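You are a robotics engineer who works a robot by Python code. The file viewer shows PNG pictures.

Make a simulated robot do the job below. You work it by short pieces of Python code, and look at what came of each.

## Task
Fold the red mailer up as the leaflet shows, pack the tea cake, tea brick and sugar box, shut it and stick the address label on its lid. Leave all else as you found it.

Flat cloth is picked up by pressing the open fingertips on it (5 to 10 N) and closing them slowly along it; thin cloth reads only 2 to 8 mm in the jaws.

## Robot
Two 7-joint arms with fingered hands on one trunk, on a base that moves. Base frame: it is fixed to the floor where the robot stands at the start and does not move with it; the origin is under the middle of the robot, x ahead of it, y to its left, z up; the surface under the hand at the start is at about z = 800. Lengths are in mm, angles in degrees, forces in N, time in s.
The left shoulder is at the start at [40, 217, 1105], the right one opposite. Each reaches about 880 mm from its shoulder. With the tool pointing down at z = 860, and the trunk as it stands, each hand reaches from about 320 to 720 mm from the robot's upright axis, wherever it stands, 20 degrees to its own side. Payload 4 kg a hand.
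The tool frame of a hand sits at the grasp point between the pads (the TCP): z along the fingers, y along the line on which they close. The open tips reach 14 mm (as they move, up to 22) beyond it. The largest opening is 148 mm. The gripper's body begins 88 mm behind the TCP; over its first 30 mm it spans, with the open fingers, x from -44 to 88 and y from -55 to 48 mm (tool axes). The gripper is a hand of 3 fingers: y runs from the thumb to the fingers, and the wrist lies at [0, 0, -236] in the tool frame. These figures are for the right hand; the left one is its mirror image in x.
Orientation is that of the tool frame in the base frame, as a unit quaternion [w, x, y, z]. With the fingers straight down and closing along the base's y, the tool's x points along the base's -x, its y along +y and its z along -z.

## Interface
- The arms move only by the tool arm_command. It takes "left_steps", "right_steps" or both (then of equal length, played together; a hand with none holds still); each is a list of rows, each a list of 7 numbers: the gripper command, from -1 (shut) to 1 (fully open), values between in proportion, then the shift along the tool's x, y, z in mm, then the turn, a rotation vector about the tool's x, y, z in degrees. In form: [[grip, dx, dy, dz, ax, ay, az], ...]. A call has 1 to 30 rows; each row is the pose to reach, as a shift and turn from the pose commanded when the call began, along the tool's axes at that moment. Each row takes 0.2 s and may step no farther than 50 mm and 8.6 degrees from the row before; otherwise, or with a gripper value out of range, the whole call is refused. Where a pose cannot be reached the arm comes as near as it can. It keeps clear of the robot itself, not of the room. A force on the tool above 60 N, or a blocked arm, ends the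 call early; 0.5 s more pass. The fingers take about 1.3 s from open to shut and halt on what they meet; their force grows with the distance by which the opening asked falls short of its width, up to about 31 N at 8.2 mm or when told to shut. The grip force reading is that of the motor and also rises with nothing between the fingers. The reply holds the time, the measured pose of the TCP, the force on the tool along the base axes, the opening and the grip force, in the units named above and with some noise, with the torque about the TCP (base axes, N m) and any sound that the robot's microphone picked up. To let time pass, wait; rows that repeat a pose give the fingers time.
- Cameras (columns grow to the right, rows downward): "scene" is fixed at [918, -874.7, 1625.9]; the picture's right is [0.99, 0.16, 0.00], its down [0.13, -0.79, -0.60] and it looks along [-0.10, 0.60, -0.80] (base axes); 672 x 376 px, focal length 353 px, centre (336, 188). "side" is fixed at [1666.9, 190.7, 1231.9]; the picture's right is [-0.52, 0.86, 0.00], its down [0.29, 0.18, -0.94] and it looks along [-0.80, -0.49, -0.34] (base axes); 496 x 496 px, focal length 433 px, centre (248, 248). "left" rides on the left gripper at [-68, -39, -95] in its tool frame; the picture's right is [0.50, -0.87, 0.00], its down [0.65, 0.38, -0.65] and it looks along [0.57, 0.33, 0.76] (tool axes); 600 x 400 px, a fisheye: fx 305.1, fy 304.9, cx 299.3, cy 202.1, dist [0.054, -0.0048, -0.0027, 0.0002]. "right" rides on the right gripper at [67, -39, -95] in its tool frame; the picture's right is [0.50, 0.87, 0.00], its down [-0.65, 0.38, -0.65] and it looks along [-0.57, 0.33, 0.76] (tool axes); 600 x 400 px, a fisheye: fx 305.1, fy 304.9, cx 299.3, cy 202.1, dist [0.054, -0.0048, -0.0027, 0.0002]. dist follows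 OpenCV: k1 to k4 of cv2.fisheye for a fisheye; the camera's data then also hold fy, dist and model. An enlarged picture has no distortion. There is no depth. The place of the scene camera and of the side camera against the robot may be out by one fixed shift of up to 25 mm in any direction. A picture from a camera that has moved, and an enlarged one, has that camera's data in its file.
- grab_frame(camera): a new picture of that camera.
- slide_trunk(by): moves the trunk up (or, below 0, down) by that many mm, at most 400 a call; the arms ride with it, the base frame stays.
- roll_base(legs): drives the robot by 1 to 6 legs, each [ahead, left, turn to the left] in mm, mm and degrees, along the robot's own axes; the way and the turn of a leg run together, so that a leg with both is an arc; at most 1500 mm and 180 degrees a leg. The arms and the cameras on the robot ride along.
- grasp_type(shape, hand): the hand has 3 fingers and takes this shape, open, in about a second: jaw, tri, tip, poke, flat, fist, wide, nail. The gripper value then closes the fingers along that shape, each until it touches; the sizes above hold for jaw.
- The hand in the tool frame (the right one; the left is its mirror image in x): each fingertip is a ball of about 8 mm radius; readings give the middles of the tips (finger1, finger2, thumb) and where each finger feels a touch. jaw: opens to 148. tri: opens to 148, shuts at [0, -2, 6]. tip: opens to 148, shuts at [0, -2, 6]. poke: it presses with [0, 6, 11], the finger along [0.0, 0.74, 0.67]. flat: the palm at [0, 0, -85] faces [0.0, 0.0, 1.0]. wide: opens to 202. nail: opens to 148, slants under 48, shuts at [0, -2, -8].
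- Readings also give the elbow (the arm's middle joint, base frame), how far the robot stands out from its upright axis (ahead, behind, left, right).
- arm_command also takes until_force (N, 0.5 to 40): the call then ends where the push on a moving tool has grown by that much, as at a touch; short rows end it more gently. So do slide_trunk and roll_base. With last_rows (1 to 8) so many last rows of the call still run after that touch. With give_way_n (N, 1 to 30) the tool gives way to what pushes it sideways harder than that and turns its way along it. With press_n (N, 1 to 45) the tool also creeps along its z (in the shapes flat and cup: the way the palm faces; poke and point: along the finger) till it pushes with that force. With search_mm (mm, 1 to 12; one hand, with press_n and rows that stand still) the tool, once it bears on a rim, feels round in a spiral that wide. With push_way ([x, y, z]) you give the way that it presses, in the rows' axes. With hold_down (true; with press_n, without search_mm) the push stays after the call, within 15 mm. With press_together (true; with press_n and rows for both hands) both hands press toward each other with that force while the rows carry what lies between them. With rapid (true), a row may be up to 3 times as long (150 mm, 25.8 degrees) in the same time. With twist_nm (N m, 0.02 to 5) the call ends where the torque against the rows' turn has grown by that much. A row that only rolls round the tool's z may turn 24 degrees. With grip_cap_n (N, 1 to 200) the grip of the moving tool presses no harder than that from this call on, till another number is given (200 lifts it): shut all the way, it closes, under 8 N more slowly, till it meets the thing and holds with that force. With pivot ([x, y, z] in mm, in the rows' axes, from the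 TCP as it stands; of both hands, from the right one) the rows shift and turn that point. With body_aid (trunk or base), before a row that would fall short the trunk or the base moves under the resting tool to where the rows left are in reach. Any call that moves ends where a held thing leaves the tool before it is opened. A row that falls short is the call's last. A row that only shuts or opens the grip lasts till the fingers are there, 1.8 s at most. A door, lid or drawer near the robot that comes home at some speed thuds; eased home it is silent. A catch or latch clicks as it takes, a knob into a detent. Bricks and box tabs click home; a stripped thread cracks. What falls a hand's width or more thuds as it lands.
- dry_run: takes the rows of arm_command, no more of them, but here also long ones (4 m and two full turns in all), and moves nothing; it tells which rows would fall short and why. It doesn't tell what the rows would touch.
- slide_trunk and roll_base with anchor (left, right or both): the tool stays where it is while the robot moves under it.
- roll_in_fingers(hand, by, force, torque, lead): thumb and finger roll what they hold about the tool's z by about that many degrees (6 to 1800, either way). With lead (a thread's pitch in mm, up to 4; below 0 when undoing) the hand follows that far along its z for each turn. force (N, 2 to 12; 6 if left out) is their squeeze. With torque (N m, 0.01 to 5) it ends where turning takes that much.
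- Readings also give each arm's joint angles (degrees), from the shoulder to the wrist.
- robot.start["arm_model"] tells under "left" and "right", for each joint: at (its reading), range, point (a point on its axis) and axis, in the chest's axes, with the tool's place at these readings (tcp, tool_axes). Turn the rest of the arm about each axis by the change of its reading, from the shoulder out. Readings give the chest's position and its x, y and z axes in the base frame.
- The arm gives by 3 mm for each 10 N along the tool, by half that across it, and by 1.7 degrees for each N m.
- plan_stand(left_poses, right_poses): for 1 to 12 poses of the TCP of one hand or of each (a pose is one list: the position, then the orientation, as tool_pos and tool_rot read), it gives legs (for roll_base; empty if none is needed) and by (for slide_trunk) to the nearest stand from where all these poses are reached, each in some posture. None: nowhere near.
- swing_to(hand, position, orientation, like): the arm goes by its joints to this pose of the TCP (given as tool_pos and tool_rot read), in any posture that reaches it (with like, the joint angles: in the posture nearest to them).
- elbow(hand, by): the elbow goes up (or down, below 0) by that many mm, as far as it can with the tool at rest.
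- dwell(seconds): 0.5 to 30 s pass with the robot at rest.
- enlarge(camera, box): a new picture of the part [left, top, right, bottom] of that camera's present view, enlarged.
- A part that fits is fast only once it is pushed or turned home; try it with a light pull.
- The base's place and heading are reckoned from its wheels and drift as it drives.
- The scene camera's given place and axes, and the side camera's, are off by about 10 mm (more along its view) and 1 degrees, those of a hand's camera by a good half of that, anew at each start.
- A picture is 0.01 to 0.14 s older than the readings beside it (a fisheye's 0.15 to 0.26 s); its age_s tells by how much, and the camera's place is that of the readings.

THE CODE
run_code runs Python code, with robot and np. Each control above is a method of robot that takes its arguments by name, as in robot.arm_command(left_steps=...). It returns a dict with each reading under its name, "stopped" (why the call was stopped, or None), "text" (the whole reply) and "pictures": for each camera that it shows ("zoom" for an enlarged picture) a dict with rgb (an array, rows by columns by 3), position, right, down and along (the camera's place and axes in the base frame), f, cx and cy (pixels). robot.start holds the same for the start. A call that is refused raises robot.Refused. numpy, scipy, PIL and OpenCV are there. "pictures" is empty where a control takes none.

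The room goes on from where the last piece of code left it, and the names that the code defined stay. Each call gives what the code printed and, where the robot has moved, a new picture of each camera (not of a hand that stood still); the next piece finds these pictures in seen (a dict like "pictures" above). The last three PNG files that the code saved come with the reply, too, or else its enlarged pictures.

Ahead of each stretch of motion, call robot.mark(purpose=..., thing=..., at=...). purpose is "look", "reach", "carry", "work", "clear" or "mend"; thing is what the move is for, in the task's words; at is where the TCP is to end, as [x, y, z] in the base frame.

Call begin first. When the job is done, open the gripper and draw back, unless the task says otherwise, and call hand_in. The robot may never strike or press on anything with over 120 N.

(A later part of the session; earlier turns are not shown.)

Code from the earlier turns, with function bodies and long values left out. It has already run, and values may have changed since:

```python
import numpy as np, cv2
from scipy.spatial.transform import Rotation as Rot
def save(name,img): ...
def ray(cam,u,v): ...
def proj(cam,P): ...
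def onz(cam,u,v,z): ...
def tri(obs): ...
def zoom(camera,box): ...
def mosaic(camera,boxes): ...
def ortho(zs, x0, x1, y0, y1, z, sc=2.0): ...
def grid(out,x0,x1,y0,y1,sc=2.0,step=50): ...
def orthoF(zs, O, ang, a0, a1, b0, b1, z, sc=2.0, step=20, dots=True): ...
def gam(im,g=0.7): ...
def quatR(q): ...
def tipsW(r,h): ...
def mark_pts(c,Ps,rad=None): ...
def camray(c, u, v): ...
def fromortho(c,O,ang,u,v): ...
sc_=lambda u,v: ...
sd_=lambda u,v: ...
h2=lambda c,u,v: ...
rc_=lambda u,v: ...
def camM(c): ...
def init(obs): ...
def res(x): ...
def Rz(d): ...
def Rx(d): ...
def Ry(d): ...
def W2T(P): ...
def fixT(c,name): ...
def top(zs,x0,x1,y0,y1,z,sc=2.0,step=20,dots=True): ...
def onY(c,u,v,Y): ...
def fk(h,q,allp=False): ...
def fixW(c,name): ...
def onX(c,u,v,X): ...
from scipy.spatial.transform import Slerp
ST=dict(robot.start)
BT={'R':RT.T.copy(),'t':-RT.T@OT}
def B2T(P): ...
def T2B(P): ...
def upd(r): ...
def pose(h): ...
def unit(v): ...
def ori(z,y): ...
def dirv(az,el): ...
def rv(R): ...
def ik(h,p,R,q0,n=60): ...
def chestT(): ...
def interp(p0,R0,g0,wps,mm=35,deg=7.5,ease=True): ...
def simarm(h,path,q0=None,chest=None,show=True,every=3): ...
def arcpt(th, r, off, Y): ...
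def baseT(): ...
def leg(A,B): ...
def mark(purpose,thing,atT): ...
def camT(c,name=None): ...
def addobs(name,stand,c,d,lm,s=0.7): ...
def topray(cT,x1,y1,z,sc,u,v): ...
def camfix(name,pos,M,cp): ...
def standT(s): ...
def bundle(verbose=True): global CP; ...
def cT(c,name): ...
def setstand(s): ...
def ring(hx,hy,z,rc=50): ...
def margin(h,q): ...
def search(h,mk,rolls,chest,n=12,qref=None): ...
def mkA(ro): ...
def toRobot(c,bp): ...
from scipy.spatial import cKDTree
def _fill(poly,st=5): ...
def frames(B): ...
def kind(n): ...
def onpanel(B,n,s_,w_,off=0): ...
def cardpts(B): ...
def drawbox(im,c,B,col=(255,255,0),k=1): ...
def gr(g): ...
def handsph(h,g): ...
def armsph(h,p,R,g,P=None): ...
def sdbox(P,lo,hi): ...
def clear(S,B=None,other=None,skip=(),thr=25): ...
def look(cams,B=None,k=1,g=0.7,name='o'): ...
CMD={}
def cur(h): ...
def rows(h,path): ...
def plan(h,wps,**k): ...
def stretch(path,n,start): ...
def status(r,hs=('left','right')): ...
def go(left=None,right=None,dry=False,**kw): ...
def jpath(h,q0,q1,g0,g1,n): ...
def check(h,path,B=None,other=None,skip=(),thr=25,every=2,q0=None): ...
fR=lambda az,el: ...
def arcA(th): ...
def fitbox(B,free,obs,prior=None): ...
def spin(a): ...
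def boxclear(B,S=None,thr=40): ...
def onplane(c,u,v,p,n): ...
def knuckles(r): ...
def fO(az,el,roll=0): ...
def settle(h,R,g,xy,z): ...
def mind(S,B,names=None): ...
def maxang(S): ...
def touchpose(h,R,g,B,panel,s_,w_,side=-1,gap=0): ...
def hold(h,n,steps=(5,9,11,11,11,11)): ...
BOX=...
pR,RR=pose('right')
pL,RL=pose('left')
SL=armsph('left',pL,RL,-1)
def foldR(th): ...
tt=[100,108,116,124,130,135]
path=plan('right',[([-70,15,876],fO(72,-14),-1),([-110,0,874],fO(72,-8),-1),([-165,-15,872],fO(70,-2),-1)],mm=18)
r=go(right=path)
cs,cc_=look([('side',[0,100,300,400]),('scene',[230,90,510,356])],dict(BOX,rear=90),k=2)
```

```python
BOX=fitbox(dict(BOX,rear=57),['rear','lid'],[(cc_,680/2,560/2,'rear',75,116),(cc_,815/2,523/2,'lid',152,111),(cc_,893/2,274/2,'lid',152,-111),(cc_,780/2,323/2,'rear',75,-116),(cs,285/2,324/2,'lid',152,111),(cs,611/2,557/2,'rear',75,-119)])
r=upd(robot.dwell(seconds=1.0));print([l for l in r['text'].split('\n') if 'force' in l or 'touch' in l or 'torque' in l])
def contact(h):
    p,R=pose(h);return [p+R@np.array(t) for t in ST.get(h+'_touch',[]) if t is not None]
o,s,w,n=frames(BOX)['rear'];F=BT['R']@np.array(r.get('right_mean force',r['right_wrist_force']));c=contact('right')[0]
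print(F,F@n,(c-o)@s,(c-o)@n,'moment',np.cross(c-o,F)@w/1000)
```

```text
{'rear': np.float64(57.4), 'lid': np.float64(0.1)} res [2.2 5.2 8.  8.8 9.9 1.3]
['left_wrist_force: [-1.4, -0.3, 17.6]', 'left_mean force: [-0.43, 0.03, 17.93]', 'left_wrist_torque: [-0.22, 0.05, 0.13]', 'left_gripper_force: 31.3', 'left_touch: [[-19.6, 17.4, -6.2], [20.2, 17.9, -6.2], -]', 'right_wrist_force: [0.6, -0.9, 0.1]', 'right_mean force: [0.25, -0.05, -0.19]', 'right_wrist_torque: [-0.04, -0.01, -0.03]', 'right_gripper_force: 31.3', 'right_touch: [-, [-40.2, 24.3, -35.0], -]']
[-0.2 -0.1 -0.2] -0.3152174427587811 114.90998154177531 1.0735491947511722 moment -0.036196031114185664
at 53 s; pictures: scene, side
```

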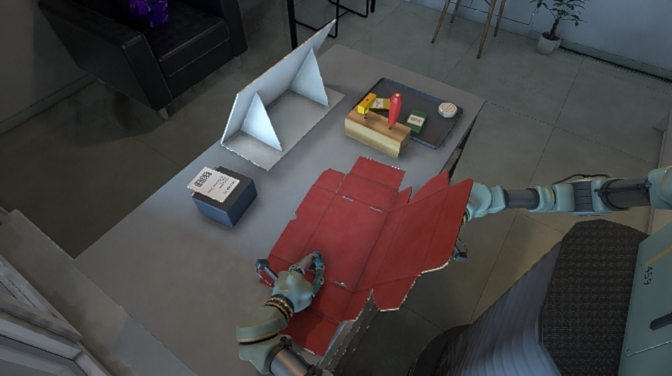

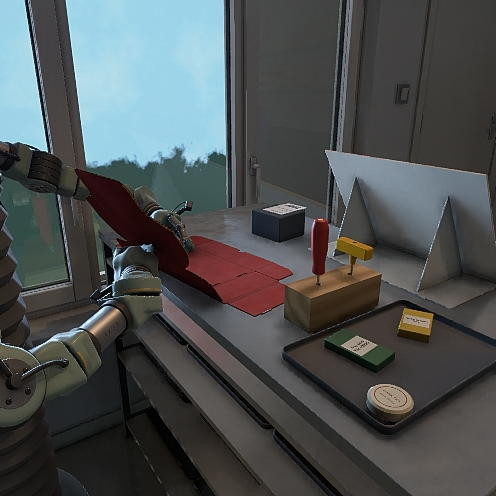

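```python
pR1=plan('right',[([-110,2,868],fO(72,-5),-1),([-70,16,873],fO(72,-13),-1),([-42,25,870],fO(72,-17),-1)],mm=22)
pL,RL,_=cur('left')
pL1=plan('left',[(pL+[-4,25,10],RL,-1),(pL+[-22,120,22],RL,-1),([-25,275,900],fO(-84,-50,180),-1)],mm=30)
oL=check('left',pL1,dict(BOX,rear=135),every=2)
SL=armsph('left',*pL1[-1],oL[-1][2]);print([clear(SL,dict(BOX,rear=a)) for a in(60,90,120,150,175)])
def flatR(th):
    R=fO(np.interp(th,[135,178],[72,66]),np.interp(th,[135,178],[-17,-42]))
    p,part=touchpose('right',R,-1,dict(BOX,rear=th),'rear',np.interp(th,[135,178],[60,56]),np.interp(th,[135,178],[15,10]),gap=-5);return p,R,-1
tt=[135,143,150,157,164,171,178]
o1=simarm('right',pR1,show=False)
_=check('right',[flatR(t) for t in tt],[dict(BOX,rear=t) for t in tt],q0=o1[-1][0],every=1)
print(boxclear(dict(BOX,rear=178)))
```

```text
0 [ 13. 114. 825.] [  55.   22.  -62.   31.  -67.   84. -130.] elb [-274.  332. 1018.]  base/f1:1 sidep/f1:2 dustp/body:4 table/f1:4 earFp/f2:9 innerp/body:10 stripp/body:11 front/f2:11 lid/th:20
2 [  3. 169. 833.] [  55.   27.  -63.   31.  -68.   90. -134.] elb [-282.  362. 1026.]  sidep/f1:10 dustp/th:11 table/f1:13 stripp/f1:13 innerp/f1:14 earFp/f2:18
4 [ -7. 219. 840.] [  57.   30.  -64.   26.  -69.   98. -141.] elb [-286.  378. 1035.]  innerp/f1:16 table/f1:19 stripp/f1:21 sidep/f1:23
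6 [-15. 251. 859.] [  60.   41.  -68.   48.  -75.   87. -121.] elb [-309.  436. 1066.]  
8 [-23. 273. 892.] [  68.   47.  -74.   61.  -85.   85. -106.] elb [-315.  464. 1110.]  window/elbow:9
9 [-25. 275. 900.] [  70.   48.  -76.   63.  -87.   85. -103.] elb [-314.  467. 1119.]  window/elbow:6
['window/elbow:6', 'window/elbow:6', 'window/elbow:6', 'window/elbow:6', 'window/elbow:6']
0 [-45.  25. 872.] [ 38.  25. -50.  83. -91.  43. 108.] elb [-342. -352.  949.]  rear/th:-5 lid/th:-1
1 [-39.  27. 864.] [ 41.  26. -54.  84. -97.  42. 117.] elb [-330. -353.  960.]  rear/th:-5 lid/th:0
2 [-34.  28. 857.] [  43.   26.  -57.   84. -103.   43.  124.] elb [-320. -352.  970.]  rear/th:-4 lid/th:1 base/th:24
3 [-29.  29. 850.] [  46.   25.  -60.   83. -109.   44.  131.] elb [-310. -349.  979.]  rear/th:-5 lid/th:2 base/th:17 table/th:20
4 [-26.  30. 842.] [  48.   25.  -63.   83. -114.   46.  137.] elb [-301. -345.  987.]  rear/th:-5 lid/th:2 base/th:11 table/th:14
5 [-24.  30. 834.] [  50.   24.  -65.   82. -119.   48.  142.] elb [-293. -339.  994.]  rear/th:-5 lid/th:3 base/th:4 table/th:7
6 [-22.  30. 826.] [  52.   23.  -67.   81. -123.   51.  146.] elb [-285. -332. 1000.]  rear/th:-5 base/th:-3 table/th:-0 lid/th:4
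innerm-block:36
at 53 s; pictures: none, as the robot has not moved
```

```python
mark('work','red mailer rear wall',flatR(176)[0])
r=go(right=pR1)
pL1=plan('left',[(pL+[-4,25,10],RL,-1),(pL+[-22,115,22],RL,-1),([-35,245,885],fO(-72,-48,180),-1)],mm=32)
mark('clear','red mailer',pL1[-1][0])
r=go(left=pL1); status(r,['right'])
mark('work','red mailer rear wall',flatR(176)[0])
path=plan('right',[flatR(t) for t in(145,155,165,172,177)],mm=8,ease=False)
r=go(right=path,until_force=9)
cs,cc_=look([('side',[60,160,340,400]),('scene',[180,90,460,356])],dict(BOX,rear=175),k=2)
```

```text
t=55.0 stopped: None [] {'left_touch': [[-19.6, 17.9, -6.7], [20.4, 18.2, -6.1], None]}
  right p [-42.8  25.5 870.9] z [ 29.  91. -29.] F [-2.7 -0.5  2.4] M [0.01, 0.0, 0.02] w 0.1 gf 31.1 q [ 38.  26. -51.  84. -91.  43. 108.] elb [-339. -353.  948.]
t=57.5 stopped: None [] {}
  left p [-38.  245.5 876.7] z [ 21. -63. -75.] F [-0.5 -0.1  0.5] M [0.02, 0.0, 0.01] w 0.0 gf 31.1 q [ 62.  53. -72.  82. -89.  65. -76.] elb [-349.  494. 1098.]
t=57.5 stopped: None [] {}
  right p [-41.2  26.4 869.3] z [ 29.  91. -30.] F [-1.7  0.1  1.9] M [0.02, 0.0, 0.01] w 0.1 gf 31.1 q [ 38.  26. -51.  84. -91.  43. 109.] elb [-340. -354.  951.]
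t=58.9 stopped: stopped in row 4 (right hand): the force on the tool changed by as much as was asked; the commanded pose now lies on the row's line, as far along as the tool got [] {}
  right p [-33.9  29.4 865.6] z [ 31.  86. -41.] F [-1.2 -1.4  4. ] M [-0.0, -0.06, 0.01] w 0.1 gf 31.0 q [  42.   26.  -55.   86. -103.   43.  124.] elb [-325. -357.  963.]
at 59 s; pictures: scene, right, left, side, o0.png, o1.png
```

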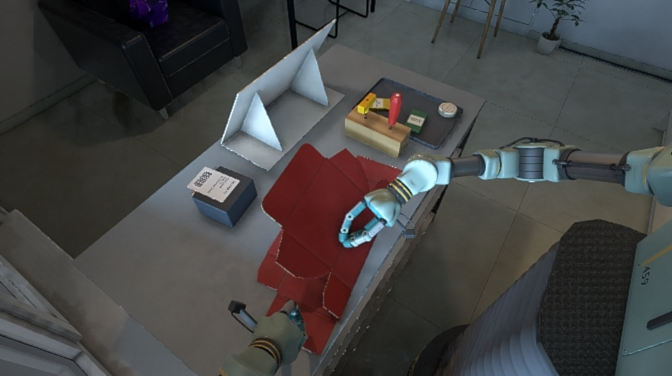

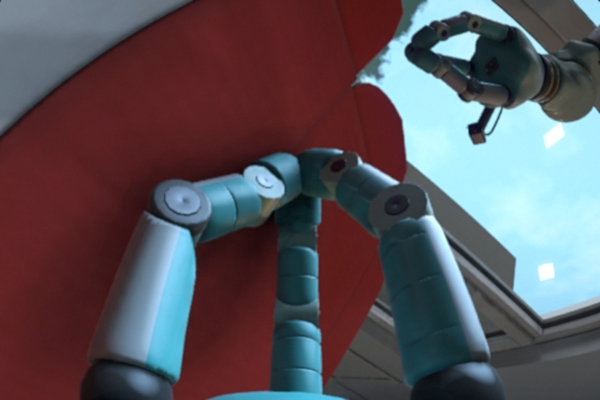

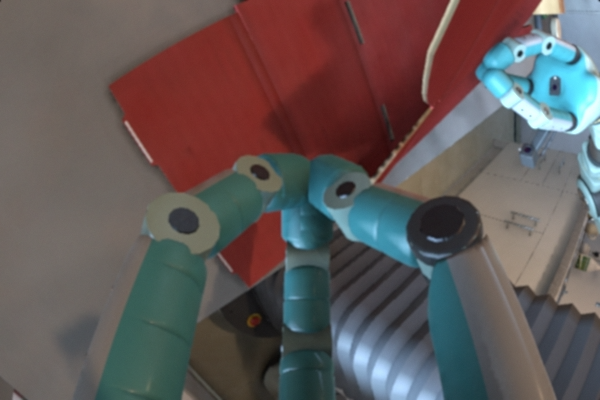

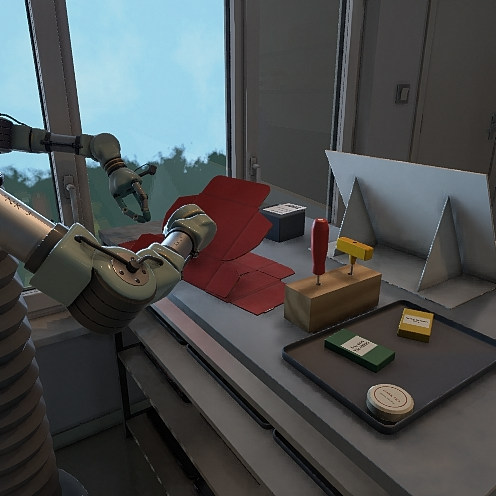

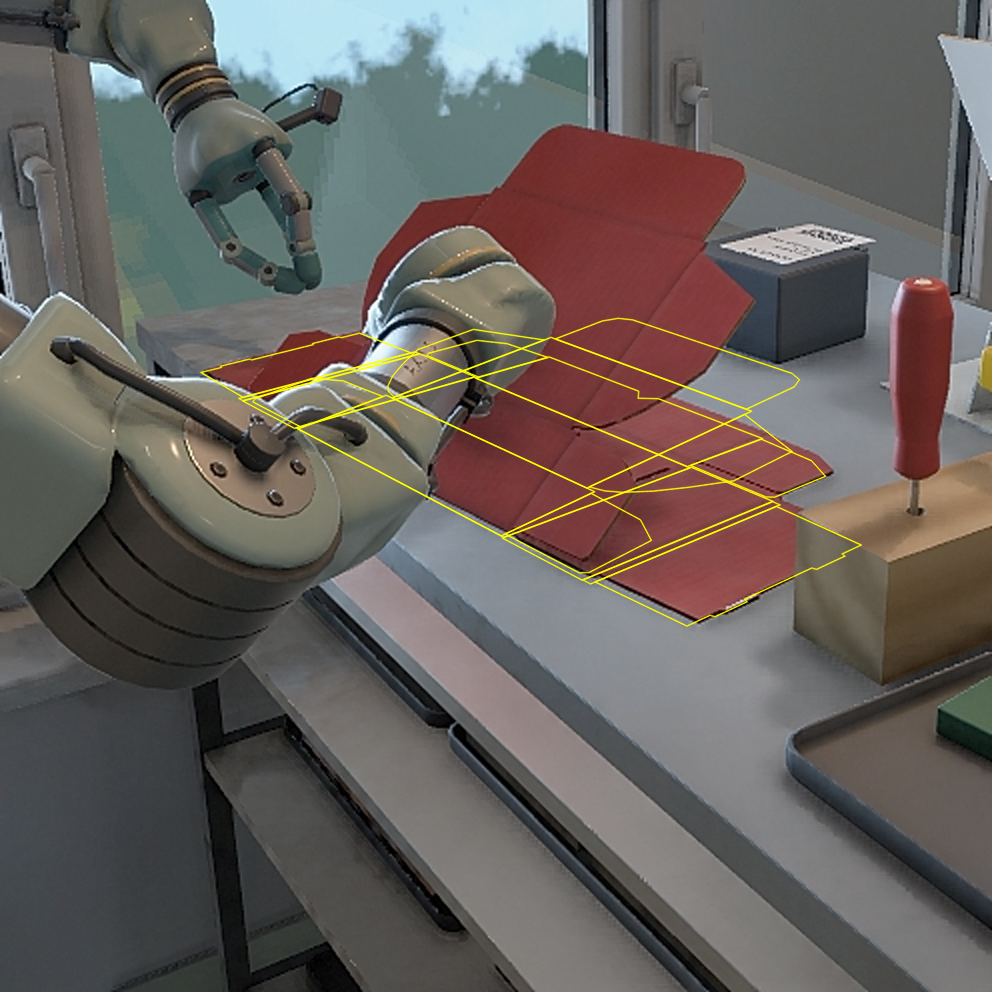

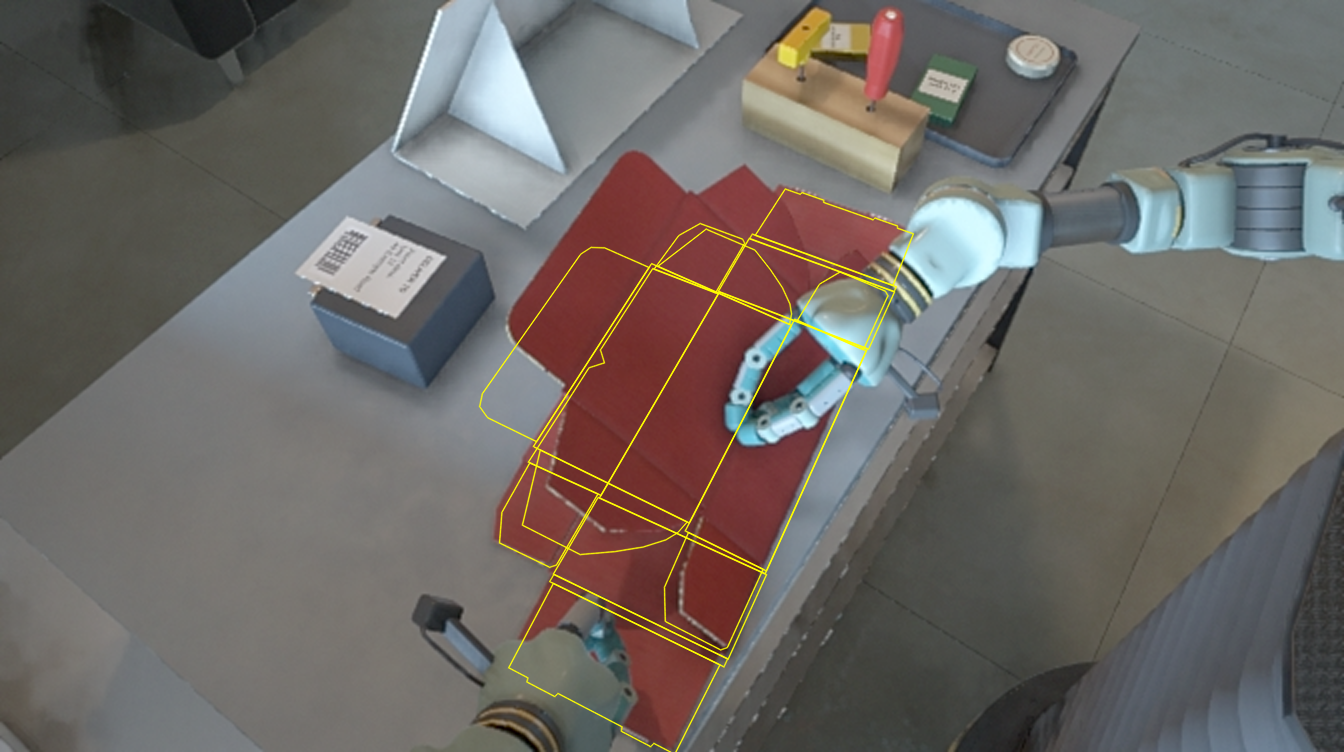

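```python
BOX=fitbox(dict(BOX,rear=140),['x','y','yaw','rear','lid'],[(cs,699/2,621/2,'innerm',72.5,-72.5),(cs,574/2,430/2,'rear',75,-119),(cs,704/2,241/2,'lid',152,-111),(cs,484/2,196/2,'lid',152,111),(cs,755/2,299/2,'dustm',65,123),(cs,420/2,203/2,'dustp',65,123),
(cc_,744/2,164/2,'dustm',65,123),(cc_,547/2,485/2,'dustp',65,123),(cc_,495/2,539/2,'earFp',74,56),(cc_,780/2,186/2,'innerm',72.5,72.5),(cc_,916/2,228/2,'innerm',72.5,-72.5)])
for d in(1.5,3,6):
    r=upd(robot.dwell(seconds=d));print(ST['clock'],np.round(BT['R']@np.array(r['right_mean force']),2),pose('right')[0])
```

```text
{'x': np.float64(-3.2), 'y': np.float64(3.0), 'yaw': np.float64(8.7), 'rear': np.float64(136.2), 'lid': np.float64(4.9)} res [2.1 1.3 3.3 8.9 2.8 0.2 3.  3.7 2.1 0.5 7.9]
60.4 [-0.3 -1.1  4.5] [-34.1  29.4 865.7]
63.4 [-0.4 -1.   4.3] [-34.   29.5 865.7]
69.4 [-0.4 -1.   4.5] [-34.   29.5 865.7]
at 69 s; pictures: scene, side
```

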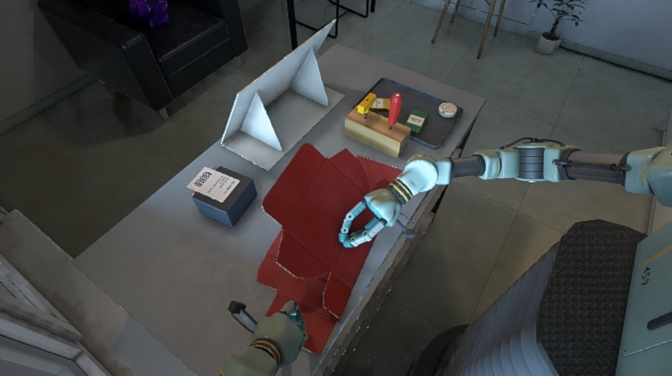

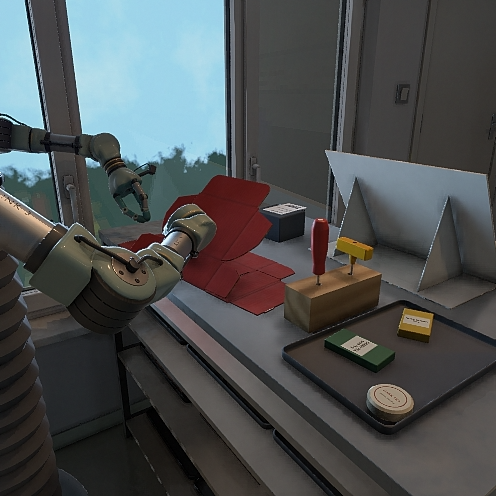

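```python
CMD.clear()
RL2=fO(-76,-30,180);pL2,part=settle('left',RL2,-1,[0,0],800);pL2[:2]=onpanel(BOX,'base',25,160)[:2]
path=plan('left',[(pL2+[-8,25,25],fO(-75,-35,180),-1),(pL2+[0,0,8],RL2,-1)],mm=28)
oL=check('left',path,BOX,every=2,thr=15)
mark('reach','red mailer',pL2)
r=go(left=path); r=hold('left',14,steps=(5,8,9,9,9))
path=plan('right',[([-62,18,878],fO(72,-16),-1),([-110,0,874],fO(72,-8),-1),([-175,-22,868],fO(70,-2),-1),([-235,-70,830],fO(65,8),-1)],mm=22)
mark('clear','red mailer rear wall',path[-1][0])
r=go(right=path); status(r,['left'])
cs,cc_=look([('side',[0,100,300,400]),('scene',[230,90,510,356])],dict(BOX,rear=50,lid=0),k=2)
```

```text
0 [-31. 233. 870.] [ 60.  50. -71.  77. -86.  65. -80.] elb [-341.  481. 1085.]  window/elbow:-8
2 [-12. 193. 846.] [ 55.  43. -66.  66. -77.  65. -95.] elb [-326.  446. 1047.]  dustp/th:5
4 [ -3. 165. 827.] [  52.   36.  -63.   58.  -72.   67. -105.] elb [-315.  414. 1023.]  dustp/th:-1 sidep/f2:5 table/f1:8 stripp/f2:11 innerp/f2:13
t=71.1 stopped: None [] {}
  left p [ -4.7 165.1 826.9] z [ 21. -84. -50.] F [-0.4  0.4 -0.3] M [0.01, -0.03, 0.03] w 0.0 gf 30.6 q [  51.   38.  -62.   61.  -72.   65. -103.] elb [-320.  421. 1023.]
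t=72.3 stopped: None [] {'left_touch': [[-19.9, 16.7, -5.5], [19.7, 17.2, -4.0], None]}
  left p [ -3.8 165.1 815.6] z [ 21. -84. -49.] F [-3.5  1.3 17.8] M [0.22, 0.14, 0.0] w 0.0 gf 30.9 q [  51.   36.  -62.   57.  -72.   66. -107.] elb [-317.  412. 1016.]
['left_mean force: [1.74, -3.07, 19.56]', 'left_still pressing with: 14', 'left_fingertips: [[-5.0, 0.7, 5.0], [4.8, 1.6, 6.2], [0.1, -7.0, 6.8]]', 'right_mean force: [0.79, -0.24, 1.1]', 'right_fingertips: [[5.3, 3.3, 6.1], [-5.9, 4.3, 6.2], [-0.8, -3.9, 3.9]]']
t=75.2 stopped: None [] {'left_touch': [[-19.7, 16.7, -4.9], [19.0, 17.6, -3.4], None]}
  right p [-237.   -69.   830.4] z [42. 90. 14.] F [-0.4 -0.2  0.6] M [-0.03, 0.02, -0.02] w 0.1 gf 31.2 q [ -9.  27. -21.  98. -60.  53.  53.] elb [-588. -378.  873.]
t=75.2 stopped: None [] {'left_touch': [[-19.7, 16.7, -4.9], [19.0, 17.6, -3.4], None]}
  left p [ -3.8 164.8 815.9] z [ 21. -84. -49.] F [-2.9  1.7 13.7] M [0.16, 0.12, 0.01] w 0.0 gf 30.7 q [  51.   36.  -62.   57.  -72.   66. -107.] elb [-316.  414. 1018.]
at 75 s; pictures: scene, right, left, side, o0.png, o1.png
```

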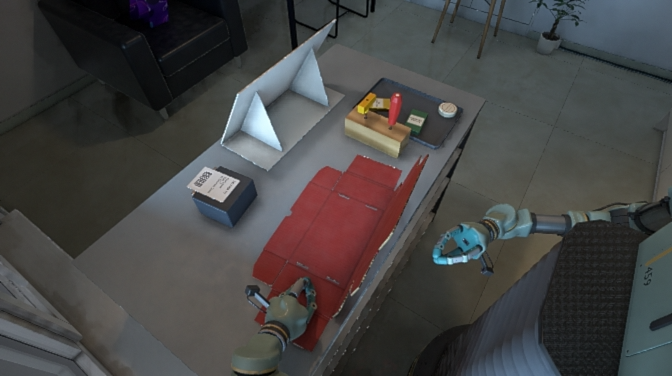

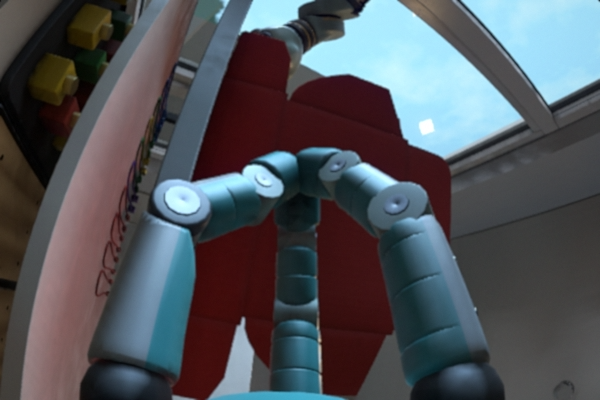

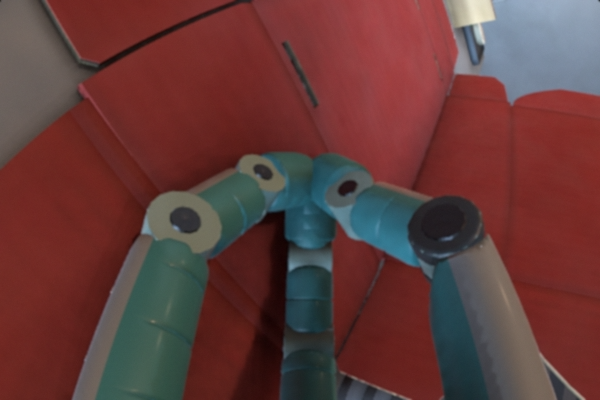

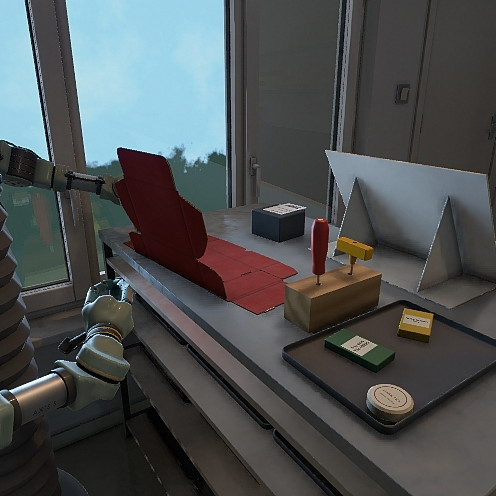

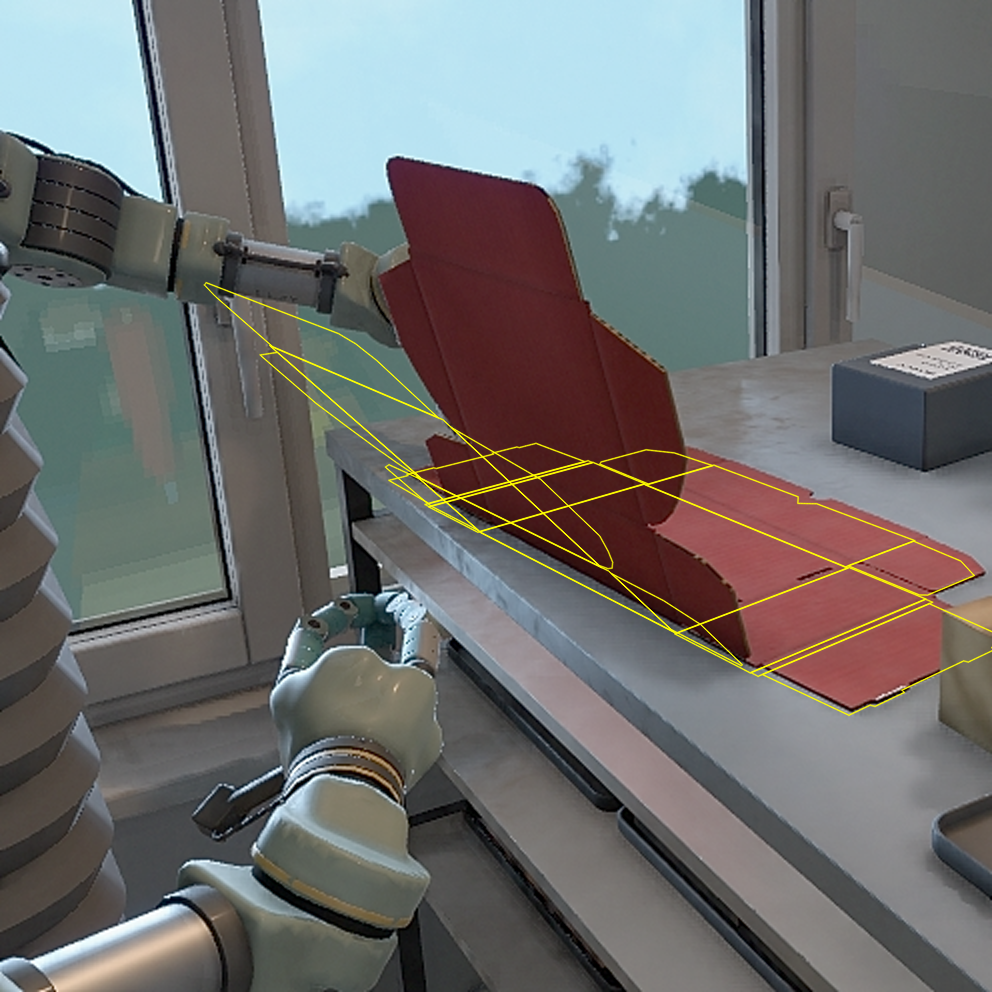

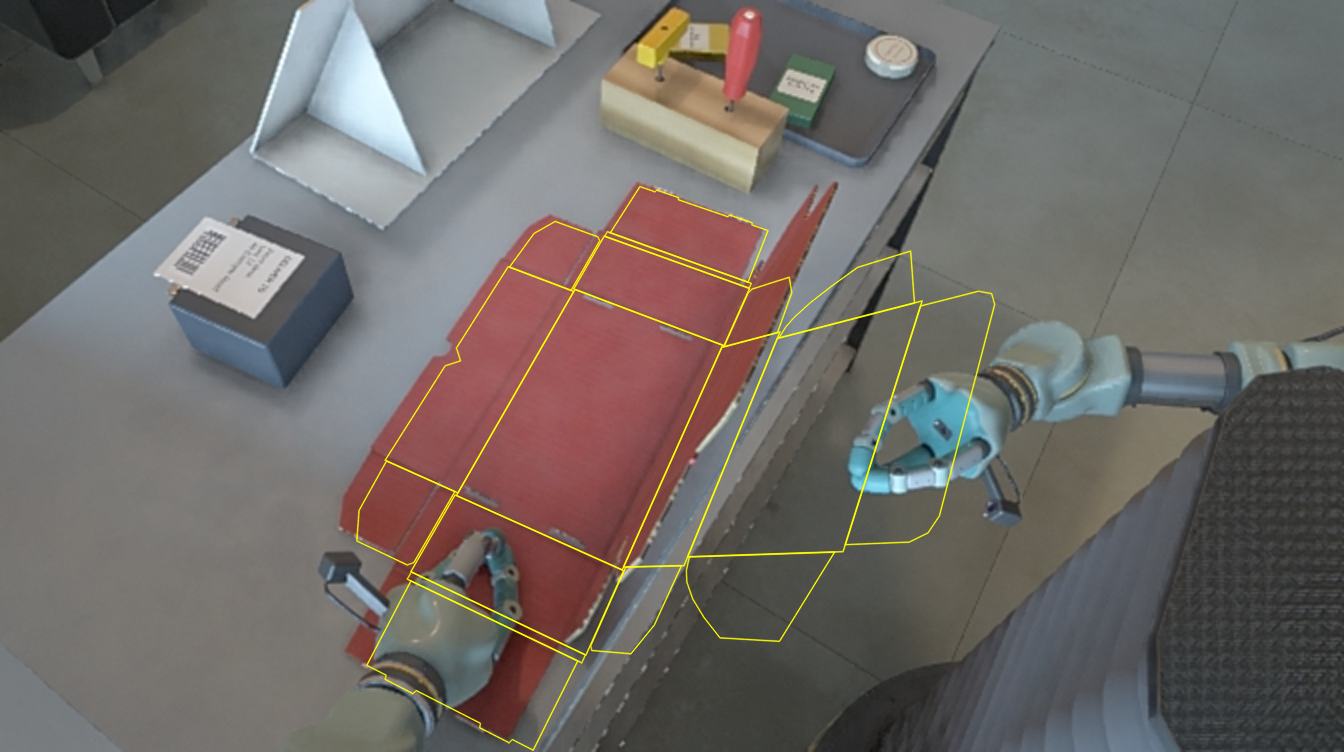

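```python
BOX=fitbox(dict(BOX,rear=75,lid=0),['x','y','yaw','rear','lid'],[(cs,851/2,709/2,'innerm',72.5,-72.5),(cs,655/2,529/2,'rear',75,-119),(cs,588/2,303/2,'lid',152,-111),(cs,407/2,247/2,'lid',152,111),(cs,667/2,371/2,'dustm',65,123),(cs,381/2,271/2,'dustp',65,123),
(cc_,345/2,651/2,'innerp',72.5,72.5),(cc_,338/2,526/2,'earFp',74,7),(cc_,638/2,182/2,'innerm',72.5,72.5),(cc_,598/2,302/2,'base',41.5,-115.7),(cc_,676/2,333/2,'base',-41.5,-115.7),(cc_,480/2,496/2,'base',41.5,115.7),(cc_,567/2,538/2,'base',-41.5,115.7)])
cs,cl_,cr_=look([('side',[90,130,310,350]),('left',[200,0,600,400]),('right',[150,0,500,400])],BOX,k=2,g=0.6)
```

```text
{'x': np.float64(14.7), 'y': np.float64(6.0), 'yaw': np.float64(5.7), 'rear': np.float64(75.3), 'lid': np.float64(0.3)} res [ 2.2  0.8  2.9  5.5  4.5  5.3 11.8 38.4  1.3  3.7  4.8  7.2  9.1]
at 75 s; pictures: o0.png, o1.png, o2.png
```

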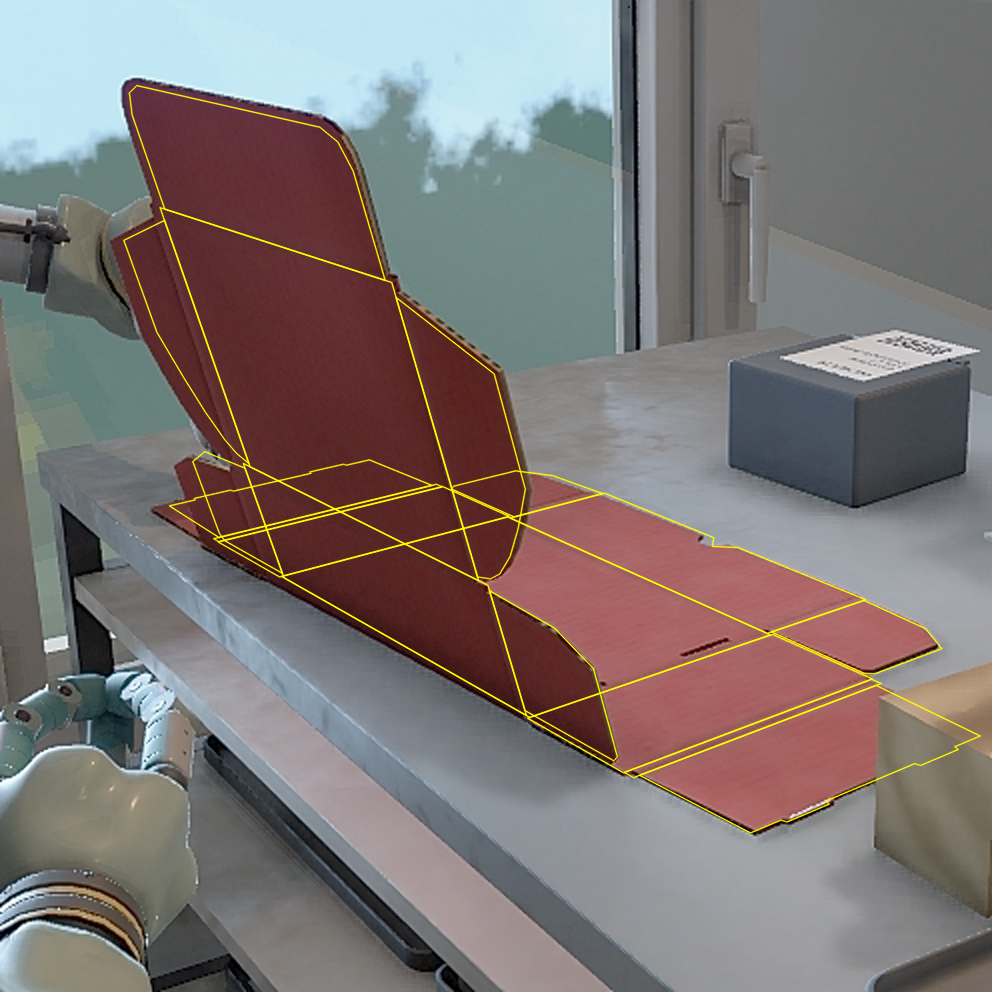

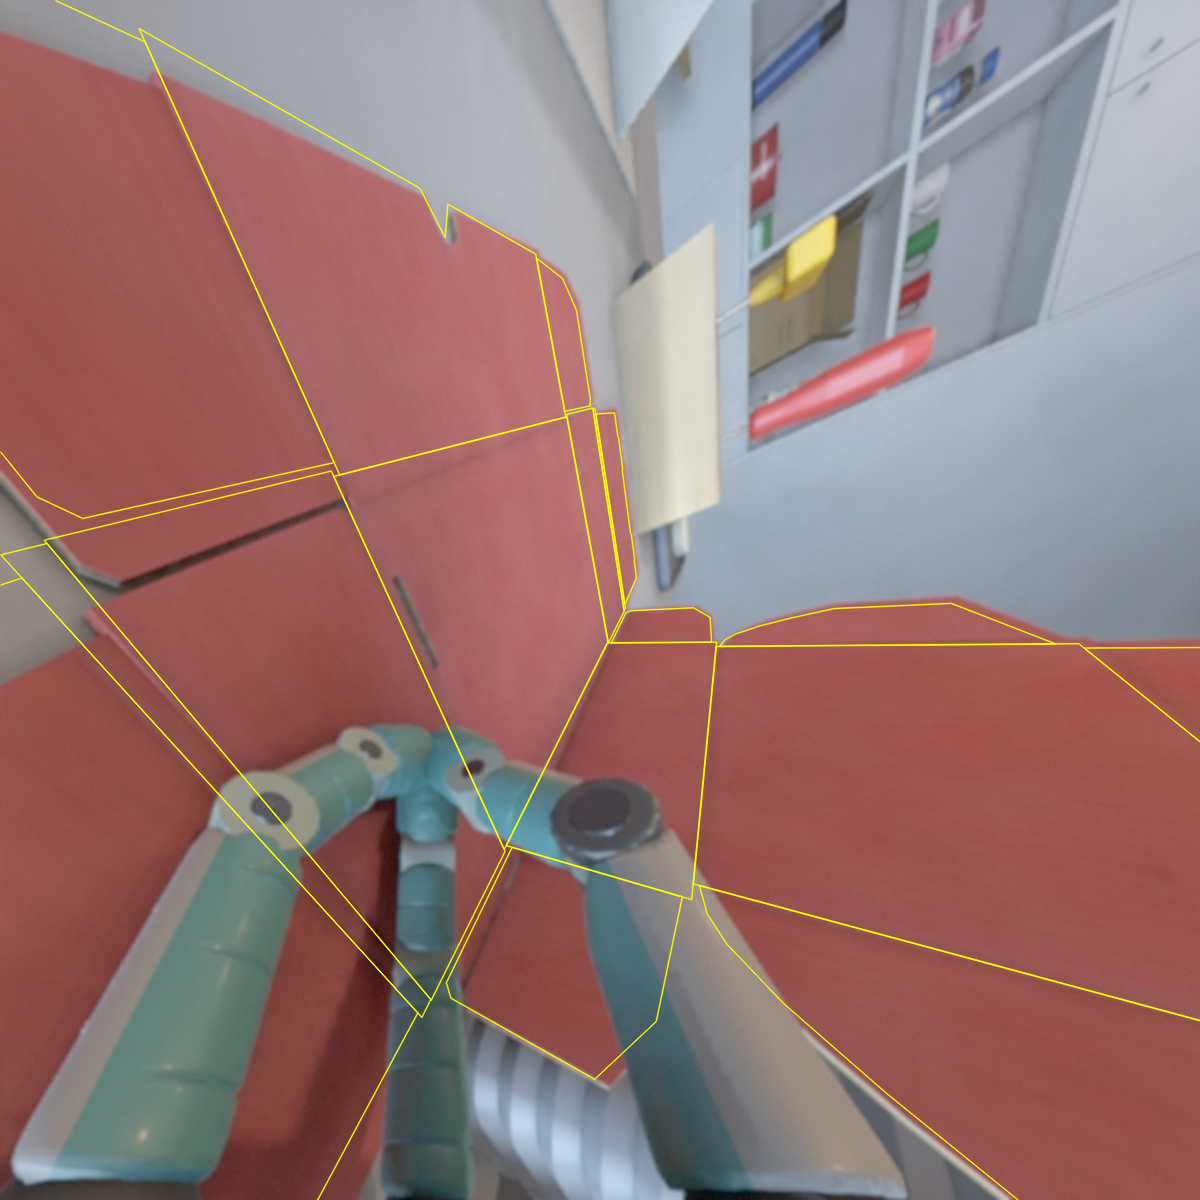

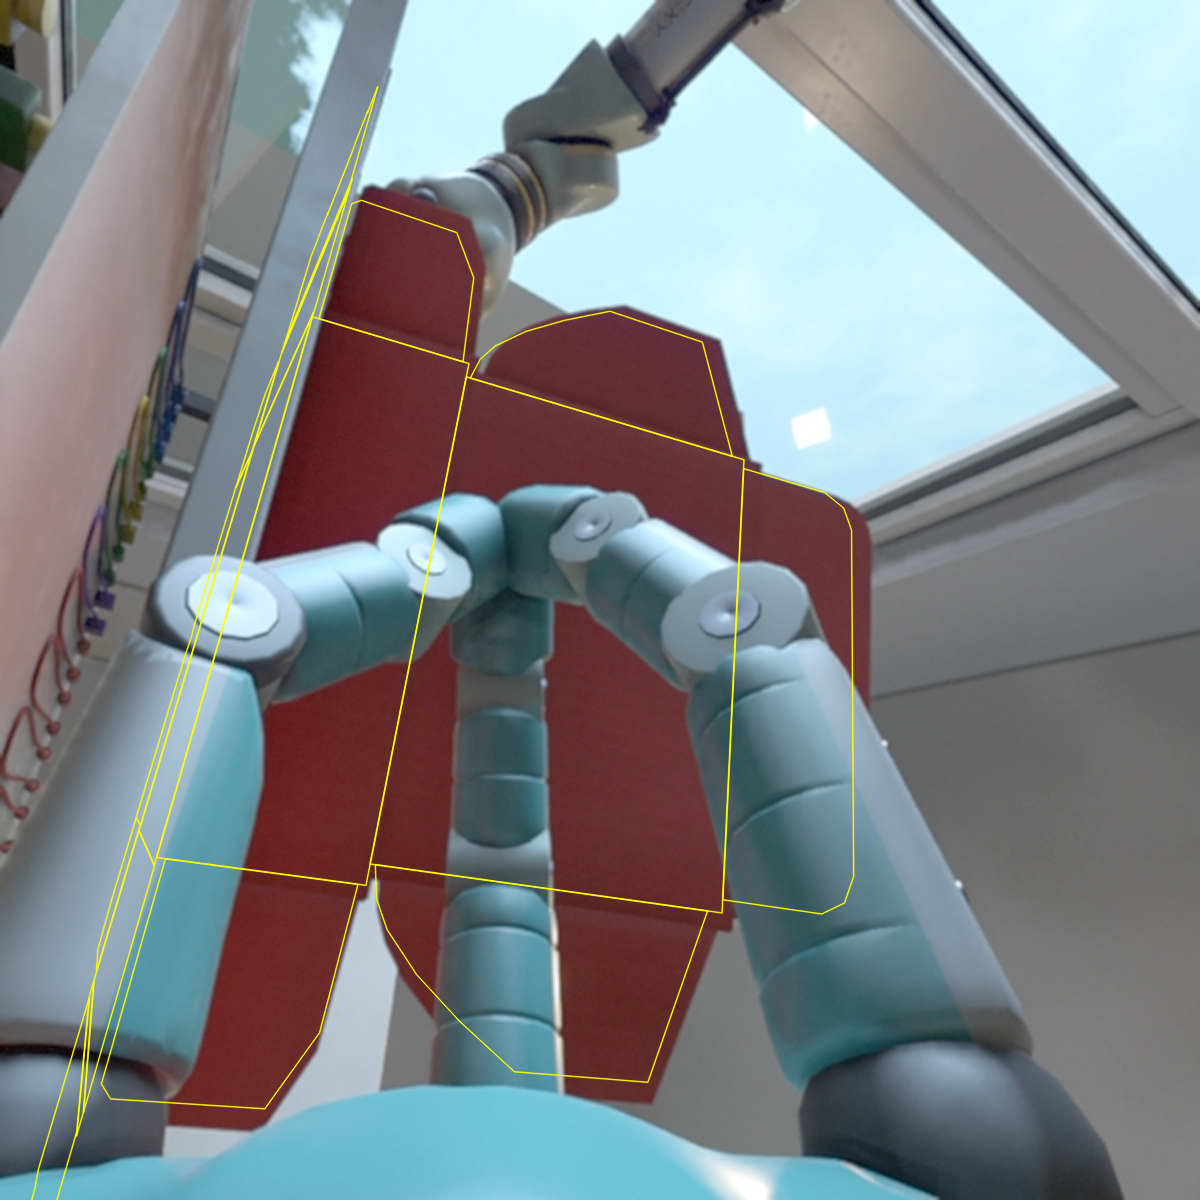

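```python
cs0=cT(zoom('side',[0,100,300,400]),'side')
BOX=fitbox(dict(BOX,rear=75,lid=0),['x','y','yaw','rear','lid'],[(cs0,851/2,709/2,'innerm',72.5,-72.5),(cs0,655/2,529/2,'rear',75,-119),(cs0,588/2,303/2,'lid',152,-111),(cs0,407/2,247/2,'lid',152,111),(cs0,667/2,371/2,'dustm',65,123),(cs0,381/2,271/2,'dustp',65,123),
(cc_,345/2,651/2,'innerp',72.5,72.5),(cc_,638/2,182/2,'innerm',72.5,72.5),(cc_,598/2,302/2,'base',41.5,-115.7),(cc_,676/2,333/2,'base',-41.5,-115.7),(cc_,480/2,496/2,'base',41.5,115.7),(cc_,567/2,538/2,'base',-41.5,115.7),(cl_,416/2,620/2,'base',41.5,115.7),(cl_,152/2,75/2,'front',73.5,119)])
pL,RL=pose('left')
for st in(0,60,120,180):
  for dz in(0,120):
    ch=(chestT()[0]+[st,0,dz],np.eye(3))
    for cx in(-15,15):
        R=ori([0,0,-1],dirv(60+BOX['yaw'],0));p=onpanel(BOX,'base',cx,0);p[2]=800
        o=simarm('left',[(p,R,1)],[81,2,-107,54,-112,84,-92],chest=ch,show=False)
        S=armsph('left',p,R,1.7,o[0][2]);print(st,dz,cx,o[0][0].round(),o[0][1].round(),o[0][2][3].round(),clear(S[(S[:,4]>2)&(S[:,4]<10)],BOX,thr=40))
```

```text
{'x': np.float64(8.7), 'y': np.float64(4.6), 'yaw': np.float64(6.9), 'rear': np.float64(77.0), 'lid': np.float64(-0.4)} res [1.3 0.3 0.9 3.7 1.1 3.1 0.8 1.8 0.3 0.9 1.1 0.5 1.7 2.1]
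0 0 -15 [  78.   -3. -106.   42. -111.   84.  -92.] 0.0 [-212.  171. 1124.] tuck/fore:-15 lid/fore:19 dustp/fore:26 rear/body:36
0 0 15 [  75.  -14. -105.   11. -107.   87. -113.] 2.0 [-233.   98. 1109.] tuck/fore:-41 lid/fore:11 dustp/fore:33
0 120 -15 [  62.  -17. -104.    4. -106.   72. -110.] 14.0 [-267.   82. 1161.] tuck/fore:-26 lid/fore:17 rear/body:36
0 120 15 [  64.  -14. -108.    8. -102.   69. -107.] 31.0 [-259.   98. 1163.] tuck/fore:-25 lid/fore:25
60 0 -15 [  80.    6. -107.   68. -116.   83.  -73.] 0.0 [-147.  224. 1133.] tuck/fore:28 lid/body:34 rear/body:36
60 0 15 [  79.    3. -107.   57. -114.   83.  -81.] 0.0 [-148.  206. 1130.] tuck/fore:33
60 120 -15 [  66.   -1. -108.   47. -117.   73.  -80.] 0.0 [-176.  180. 1170.] tuck/fore:14 lid/body:34 rear/body:36
60 120 15 [  65.   -7. -106.   28. -112.   74.  -94.] 0.0 [-185.  140. 1165.] tuck/fore:7
120 0 -15 [  80.   10. -108.   85. -122.   83.  -59.] 0.0 [ -88.  251. 1135.] lid/body:34 rear/body:36
120 0 15 [  80.    9. -108.   78. -119.   83.  -65.] 0.0 [ -88.  243. 1135.] 
120 120 -15 [  67.    5. -111.   68. -125.   73.  -62.] 0.0 [-112.  221. 1174.] lid/body:34 rear/body:36
120 120 15 [  67.    3. -109.   59. -121.   72.  -70.] 0.0 [-113.  208. 1173.] 
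180 0 -15 [  80.   12. -109.   99. -128.   84.  -46.] 0.0 [ -30.  264. 1133.] lid/body:34 rear/body:36
180 0 15 [  80.   12. -109.   93. -125.   83.  -52.] 0.0 [ -30.  262. 1135.] 
180 120 -15 [  67.    8. -113.   84. -133.   74.  -49.] 0.0 [ -54.  242. 1171.] lid/body:34 rear/body:36
180 120 15 [  67.    8. -112.   77. -129.   73.  -55.] 0.0 [ -53.  237. 1173.]
at 75 s; pictures: 188_zoom.png
```

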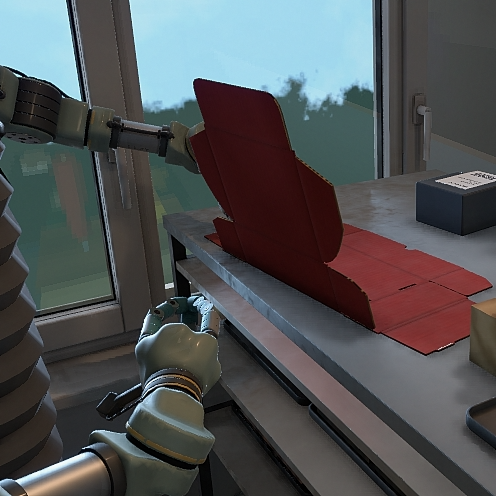

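```python
BOX0=dict(BOX);y0=BOX0['yaw']
RW=ori([0,0,-1],dirv(60+y0,0));offW=Rz(y0)@np.array([-12,0,0.])
def spin(a,z=800):
    c=np.array([np.interp(a,[y0,65,115,180],[BOX0['x'],-42,-44,-78]),np.interp(a,[y0,65,115,180],[BOX0['y'],5,5,20]),z])
    return (c+Rz(a-y0)@offW,Rz(a-y0)@RW,1.),dict(BOX0,x=c[0],y=c[1],yaw=a)
_bT=baseT
ADV=52
baseT=lambda:_bT()+[ADV,0,0]
ch=(chestT()[0]+[ADV,0,0],chestT()[1])
Rw=fO(58,12);pRw=np.array([-290,-275,790.])
oR=simarm('right',interp(cur('right')[0]+[ADV,0,0],cur('right')[1],-1,[(pRw,Rw,-1)]),chest=ch,every=3);SR=armsph('right',pRw,Rw,-1,oR[-1][2])
aa=np.linspace(y0,180,16);o=simarm('left',[spin(a)[0] for a in aa],[81,2,-107,54,-112,84,-92],chest=ch,show=False)
for a,(q,e,P) in zip(aa,o):
    (p,R,g),B=spin(a);S=armsph('left',p,R,1,P);print(round(a),q.round(),boxclear(B),'| R',clear(SR,B),'| L',clear(S[(S[:,4]>2)&(S[:,4]<10)],B,thr=35))
baseT=_bT
```

```text
0 p [-192.  -88.  827.] q [-11.  28. -19.  97. -59.  56.  50.] elb [-546. -381.  878.] e0
3 p [-238. -175.  809.] q [-20.  33. -10.  92. -53.  70.  36.] elb [-592. -410.  903.] e0
6 p [-284. -263.  792.] q [-26.  37.  -4.  81. -50.  89.  21.] elb [-615. -433.  926.] e0
7 p [-290. -275.  790.] q [-27.  37.  -4.  79. -50.  91.  19.] elb [-616. -436.  929.] e0
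7 [  80.    4. -107.   64. -115.   83.  -76.] innerm-block:35 | R  | L tuck/fore:24
18 [  79.    5. -106.   67. -117.   84.  -62.] innerm-block:32 | R  | L 
30 [  79.    6. -105.   69. -120.   85.  -49.]  | R  | L 
42 [  78.    7. -104.   72. -122.   86.  -36.]  | R  | L 
53 [  77.    7. -102.   74. -124.   88.  -23.]  | R  | L 
65 [  76.    8. -101.   76. -127.   89.  -10.] innerp-column:24 | R  | L 
76 [  76.    8.  -99.   76. -128.   91.    0.] innerp-column:19 innerm-disp:18 | R  | L 
88 [  75.    8.  -98.   75. -130.   92.   10.] innerp-column:23 innerm-disp:17 | R  | L 
99 [  74.    8.  -96.   75. -132.   94.   20.] innerp-column:19 innerm-disp:18 | R  | L 
111 [  73.    8.  -94.   74. -133.   95.   31.] innerp-column:19 innerm-disp:15 | R  | L 
122 [  72.    8.  -93.   75. -136.   97.   41.] innerp-column:27 innerm-disp:31 | R  | L 
134 [  71.    9.  -91.   77. -138.   99.   53.]  | R  | L 
145 [  69.   10.  -89.   79. -140.  101.   64.]  | R  | L 
157 [  68.   11.  -87.   81. -143.  103.   75.]  | R  | L 
168 [  67.   12.  -85.   83. -146.  105.   85.]  | R  | L 
180 [  65.   13.  -83.   85. -148.  107.   96.]  | R  | L
at 75 s; pictures: none, as the robot has not moved
```

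```python
CMD.clear()
pL,RL,_=cur('left')
Rmid=Slerp([0,1],Rot.from_matrix([RL,RW]))(0.8).as_matrix()
pathL=plan('left',[(pL+[0,0,25],RL,-1),([-22,110,880],Rmid,0.4)])
pathR=plan('right',[(pRw-[ADV,0,0],Rw,-1)])
_=check('left',pathL,BOX,thr=25);_=check('right',pathR,BOX,every=4)
r=go(left=pathL,right=pathR,dry=True)
```

```text
0 [ -4. 165. 837.] [  52.   38.  -62.   60.  -72.   66. -104.] elb [-318.  419. 1026.]  sidep/f1:16 table/f1:19 stripp/f2:21 innerp/f2:23
2 [ -5. 162. 857.] [ 60.  39. -70.  64. -82.  69. -97.] elb [-299.  422. 1063.]  
4 [ -8. 152. 870.] [ 69.  37. -78.  68. -91.  73. -92.] elb [-276.  412. 1098.]  
6 [-13. 137. 877.] [  76.   33.  -86.   71. -100.   78.  -88.] elb [-253.  389. 1128.]  
8 [-20. 115. 880.] [  82.   26.  -94.   72. -108.   84.  -85.] elb [-230.  352. 1155.]  
9 [-22. 110. 880.] [  83.   25.  -95.   72. -109.   85.  -85.] elb [-226.  343. 1159.]  
0 [-246.  -87.  827.] [-11.  28. -19.  98. -59.  56.  50.] elb [-599. -380.  878.]  
4 [-306. -204.  804.] [-23.  34.  -8.  89. -52.  76.  31.] elb [-655. -418.  911.]  
7 [-342. -275.  790.] [-27.  37.  -4.  79. -50.  91.  19.] elb [-668. -436.  929.]  
every row is in reach
left fingertips at the last pose, as now bent (base frame): [[790.0, -511.0, 867.0], [798.0, -518.0, 866.0], [799.0, -510.0, 866.0]]
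right fingertips at the last pose, as now bent (base frame): [[1252.0, -325.0, 795.0], [1247.0, -317.0, 795.0], [1250.0, -321.0, 786.0]]
at 75 s; pictures: scene, side
```

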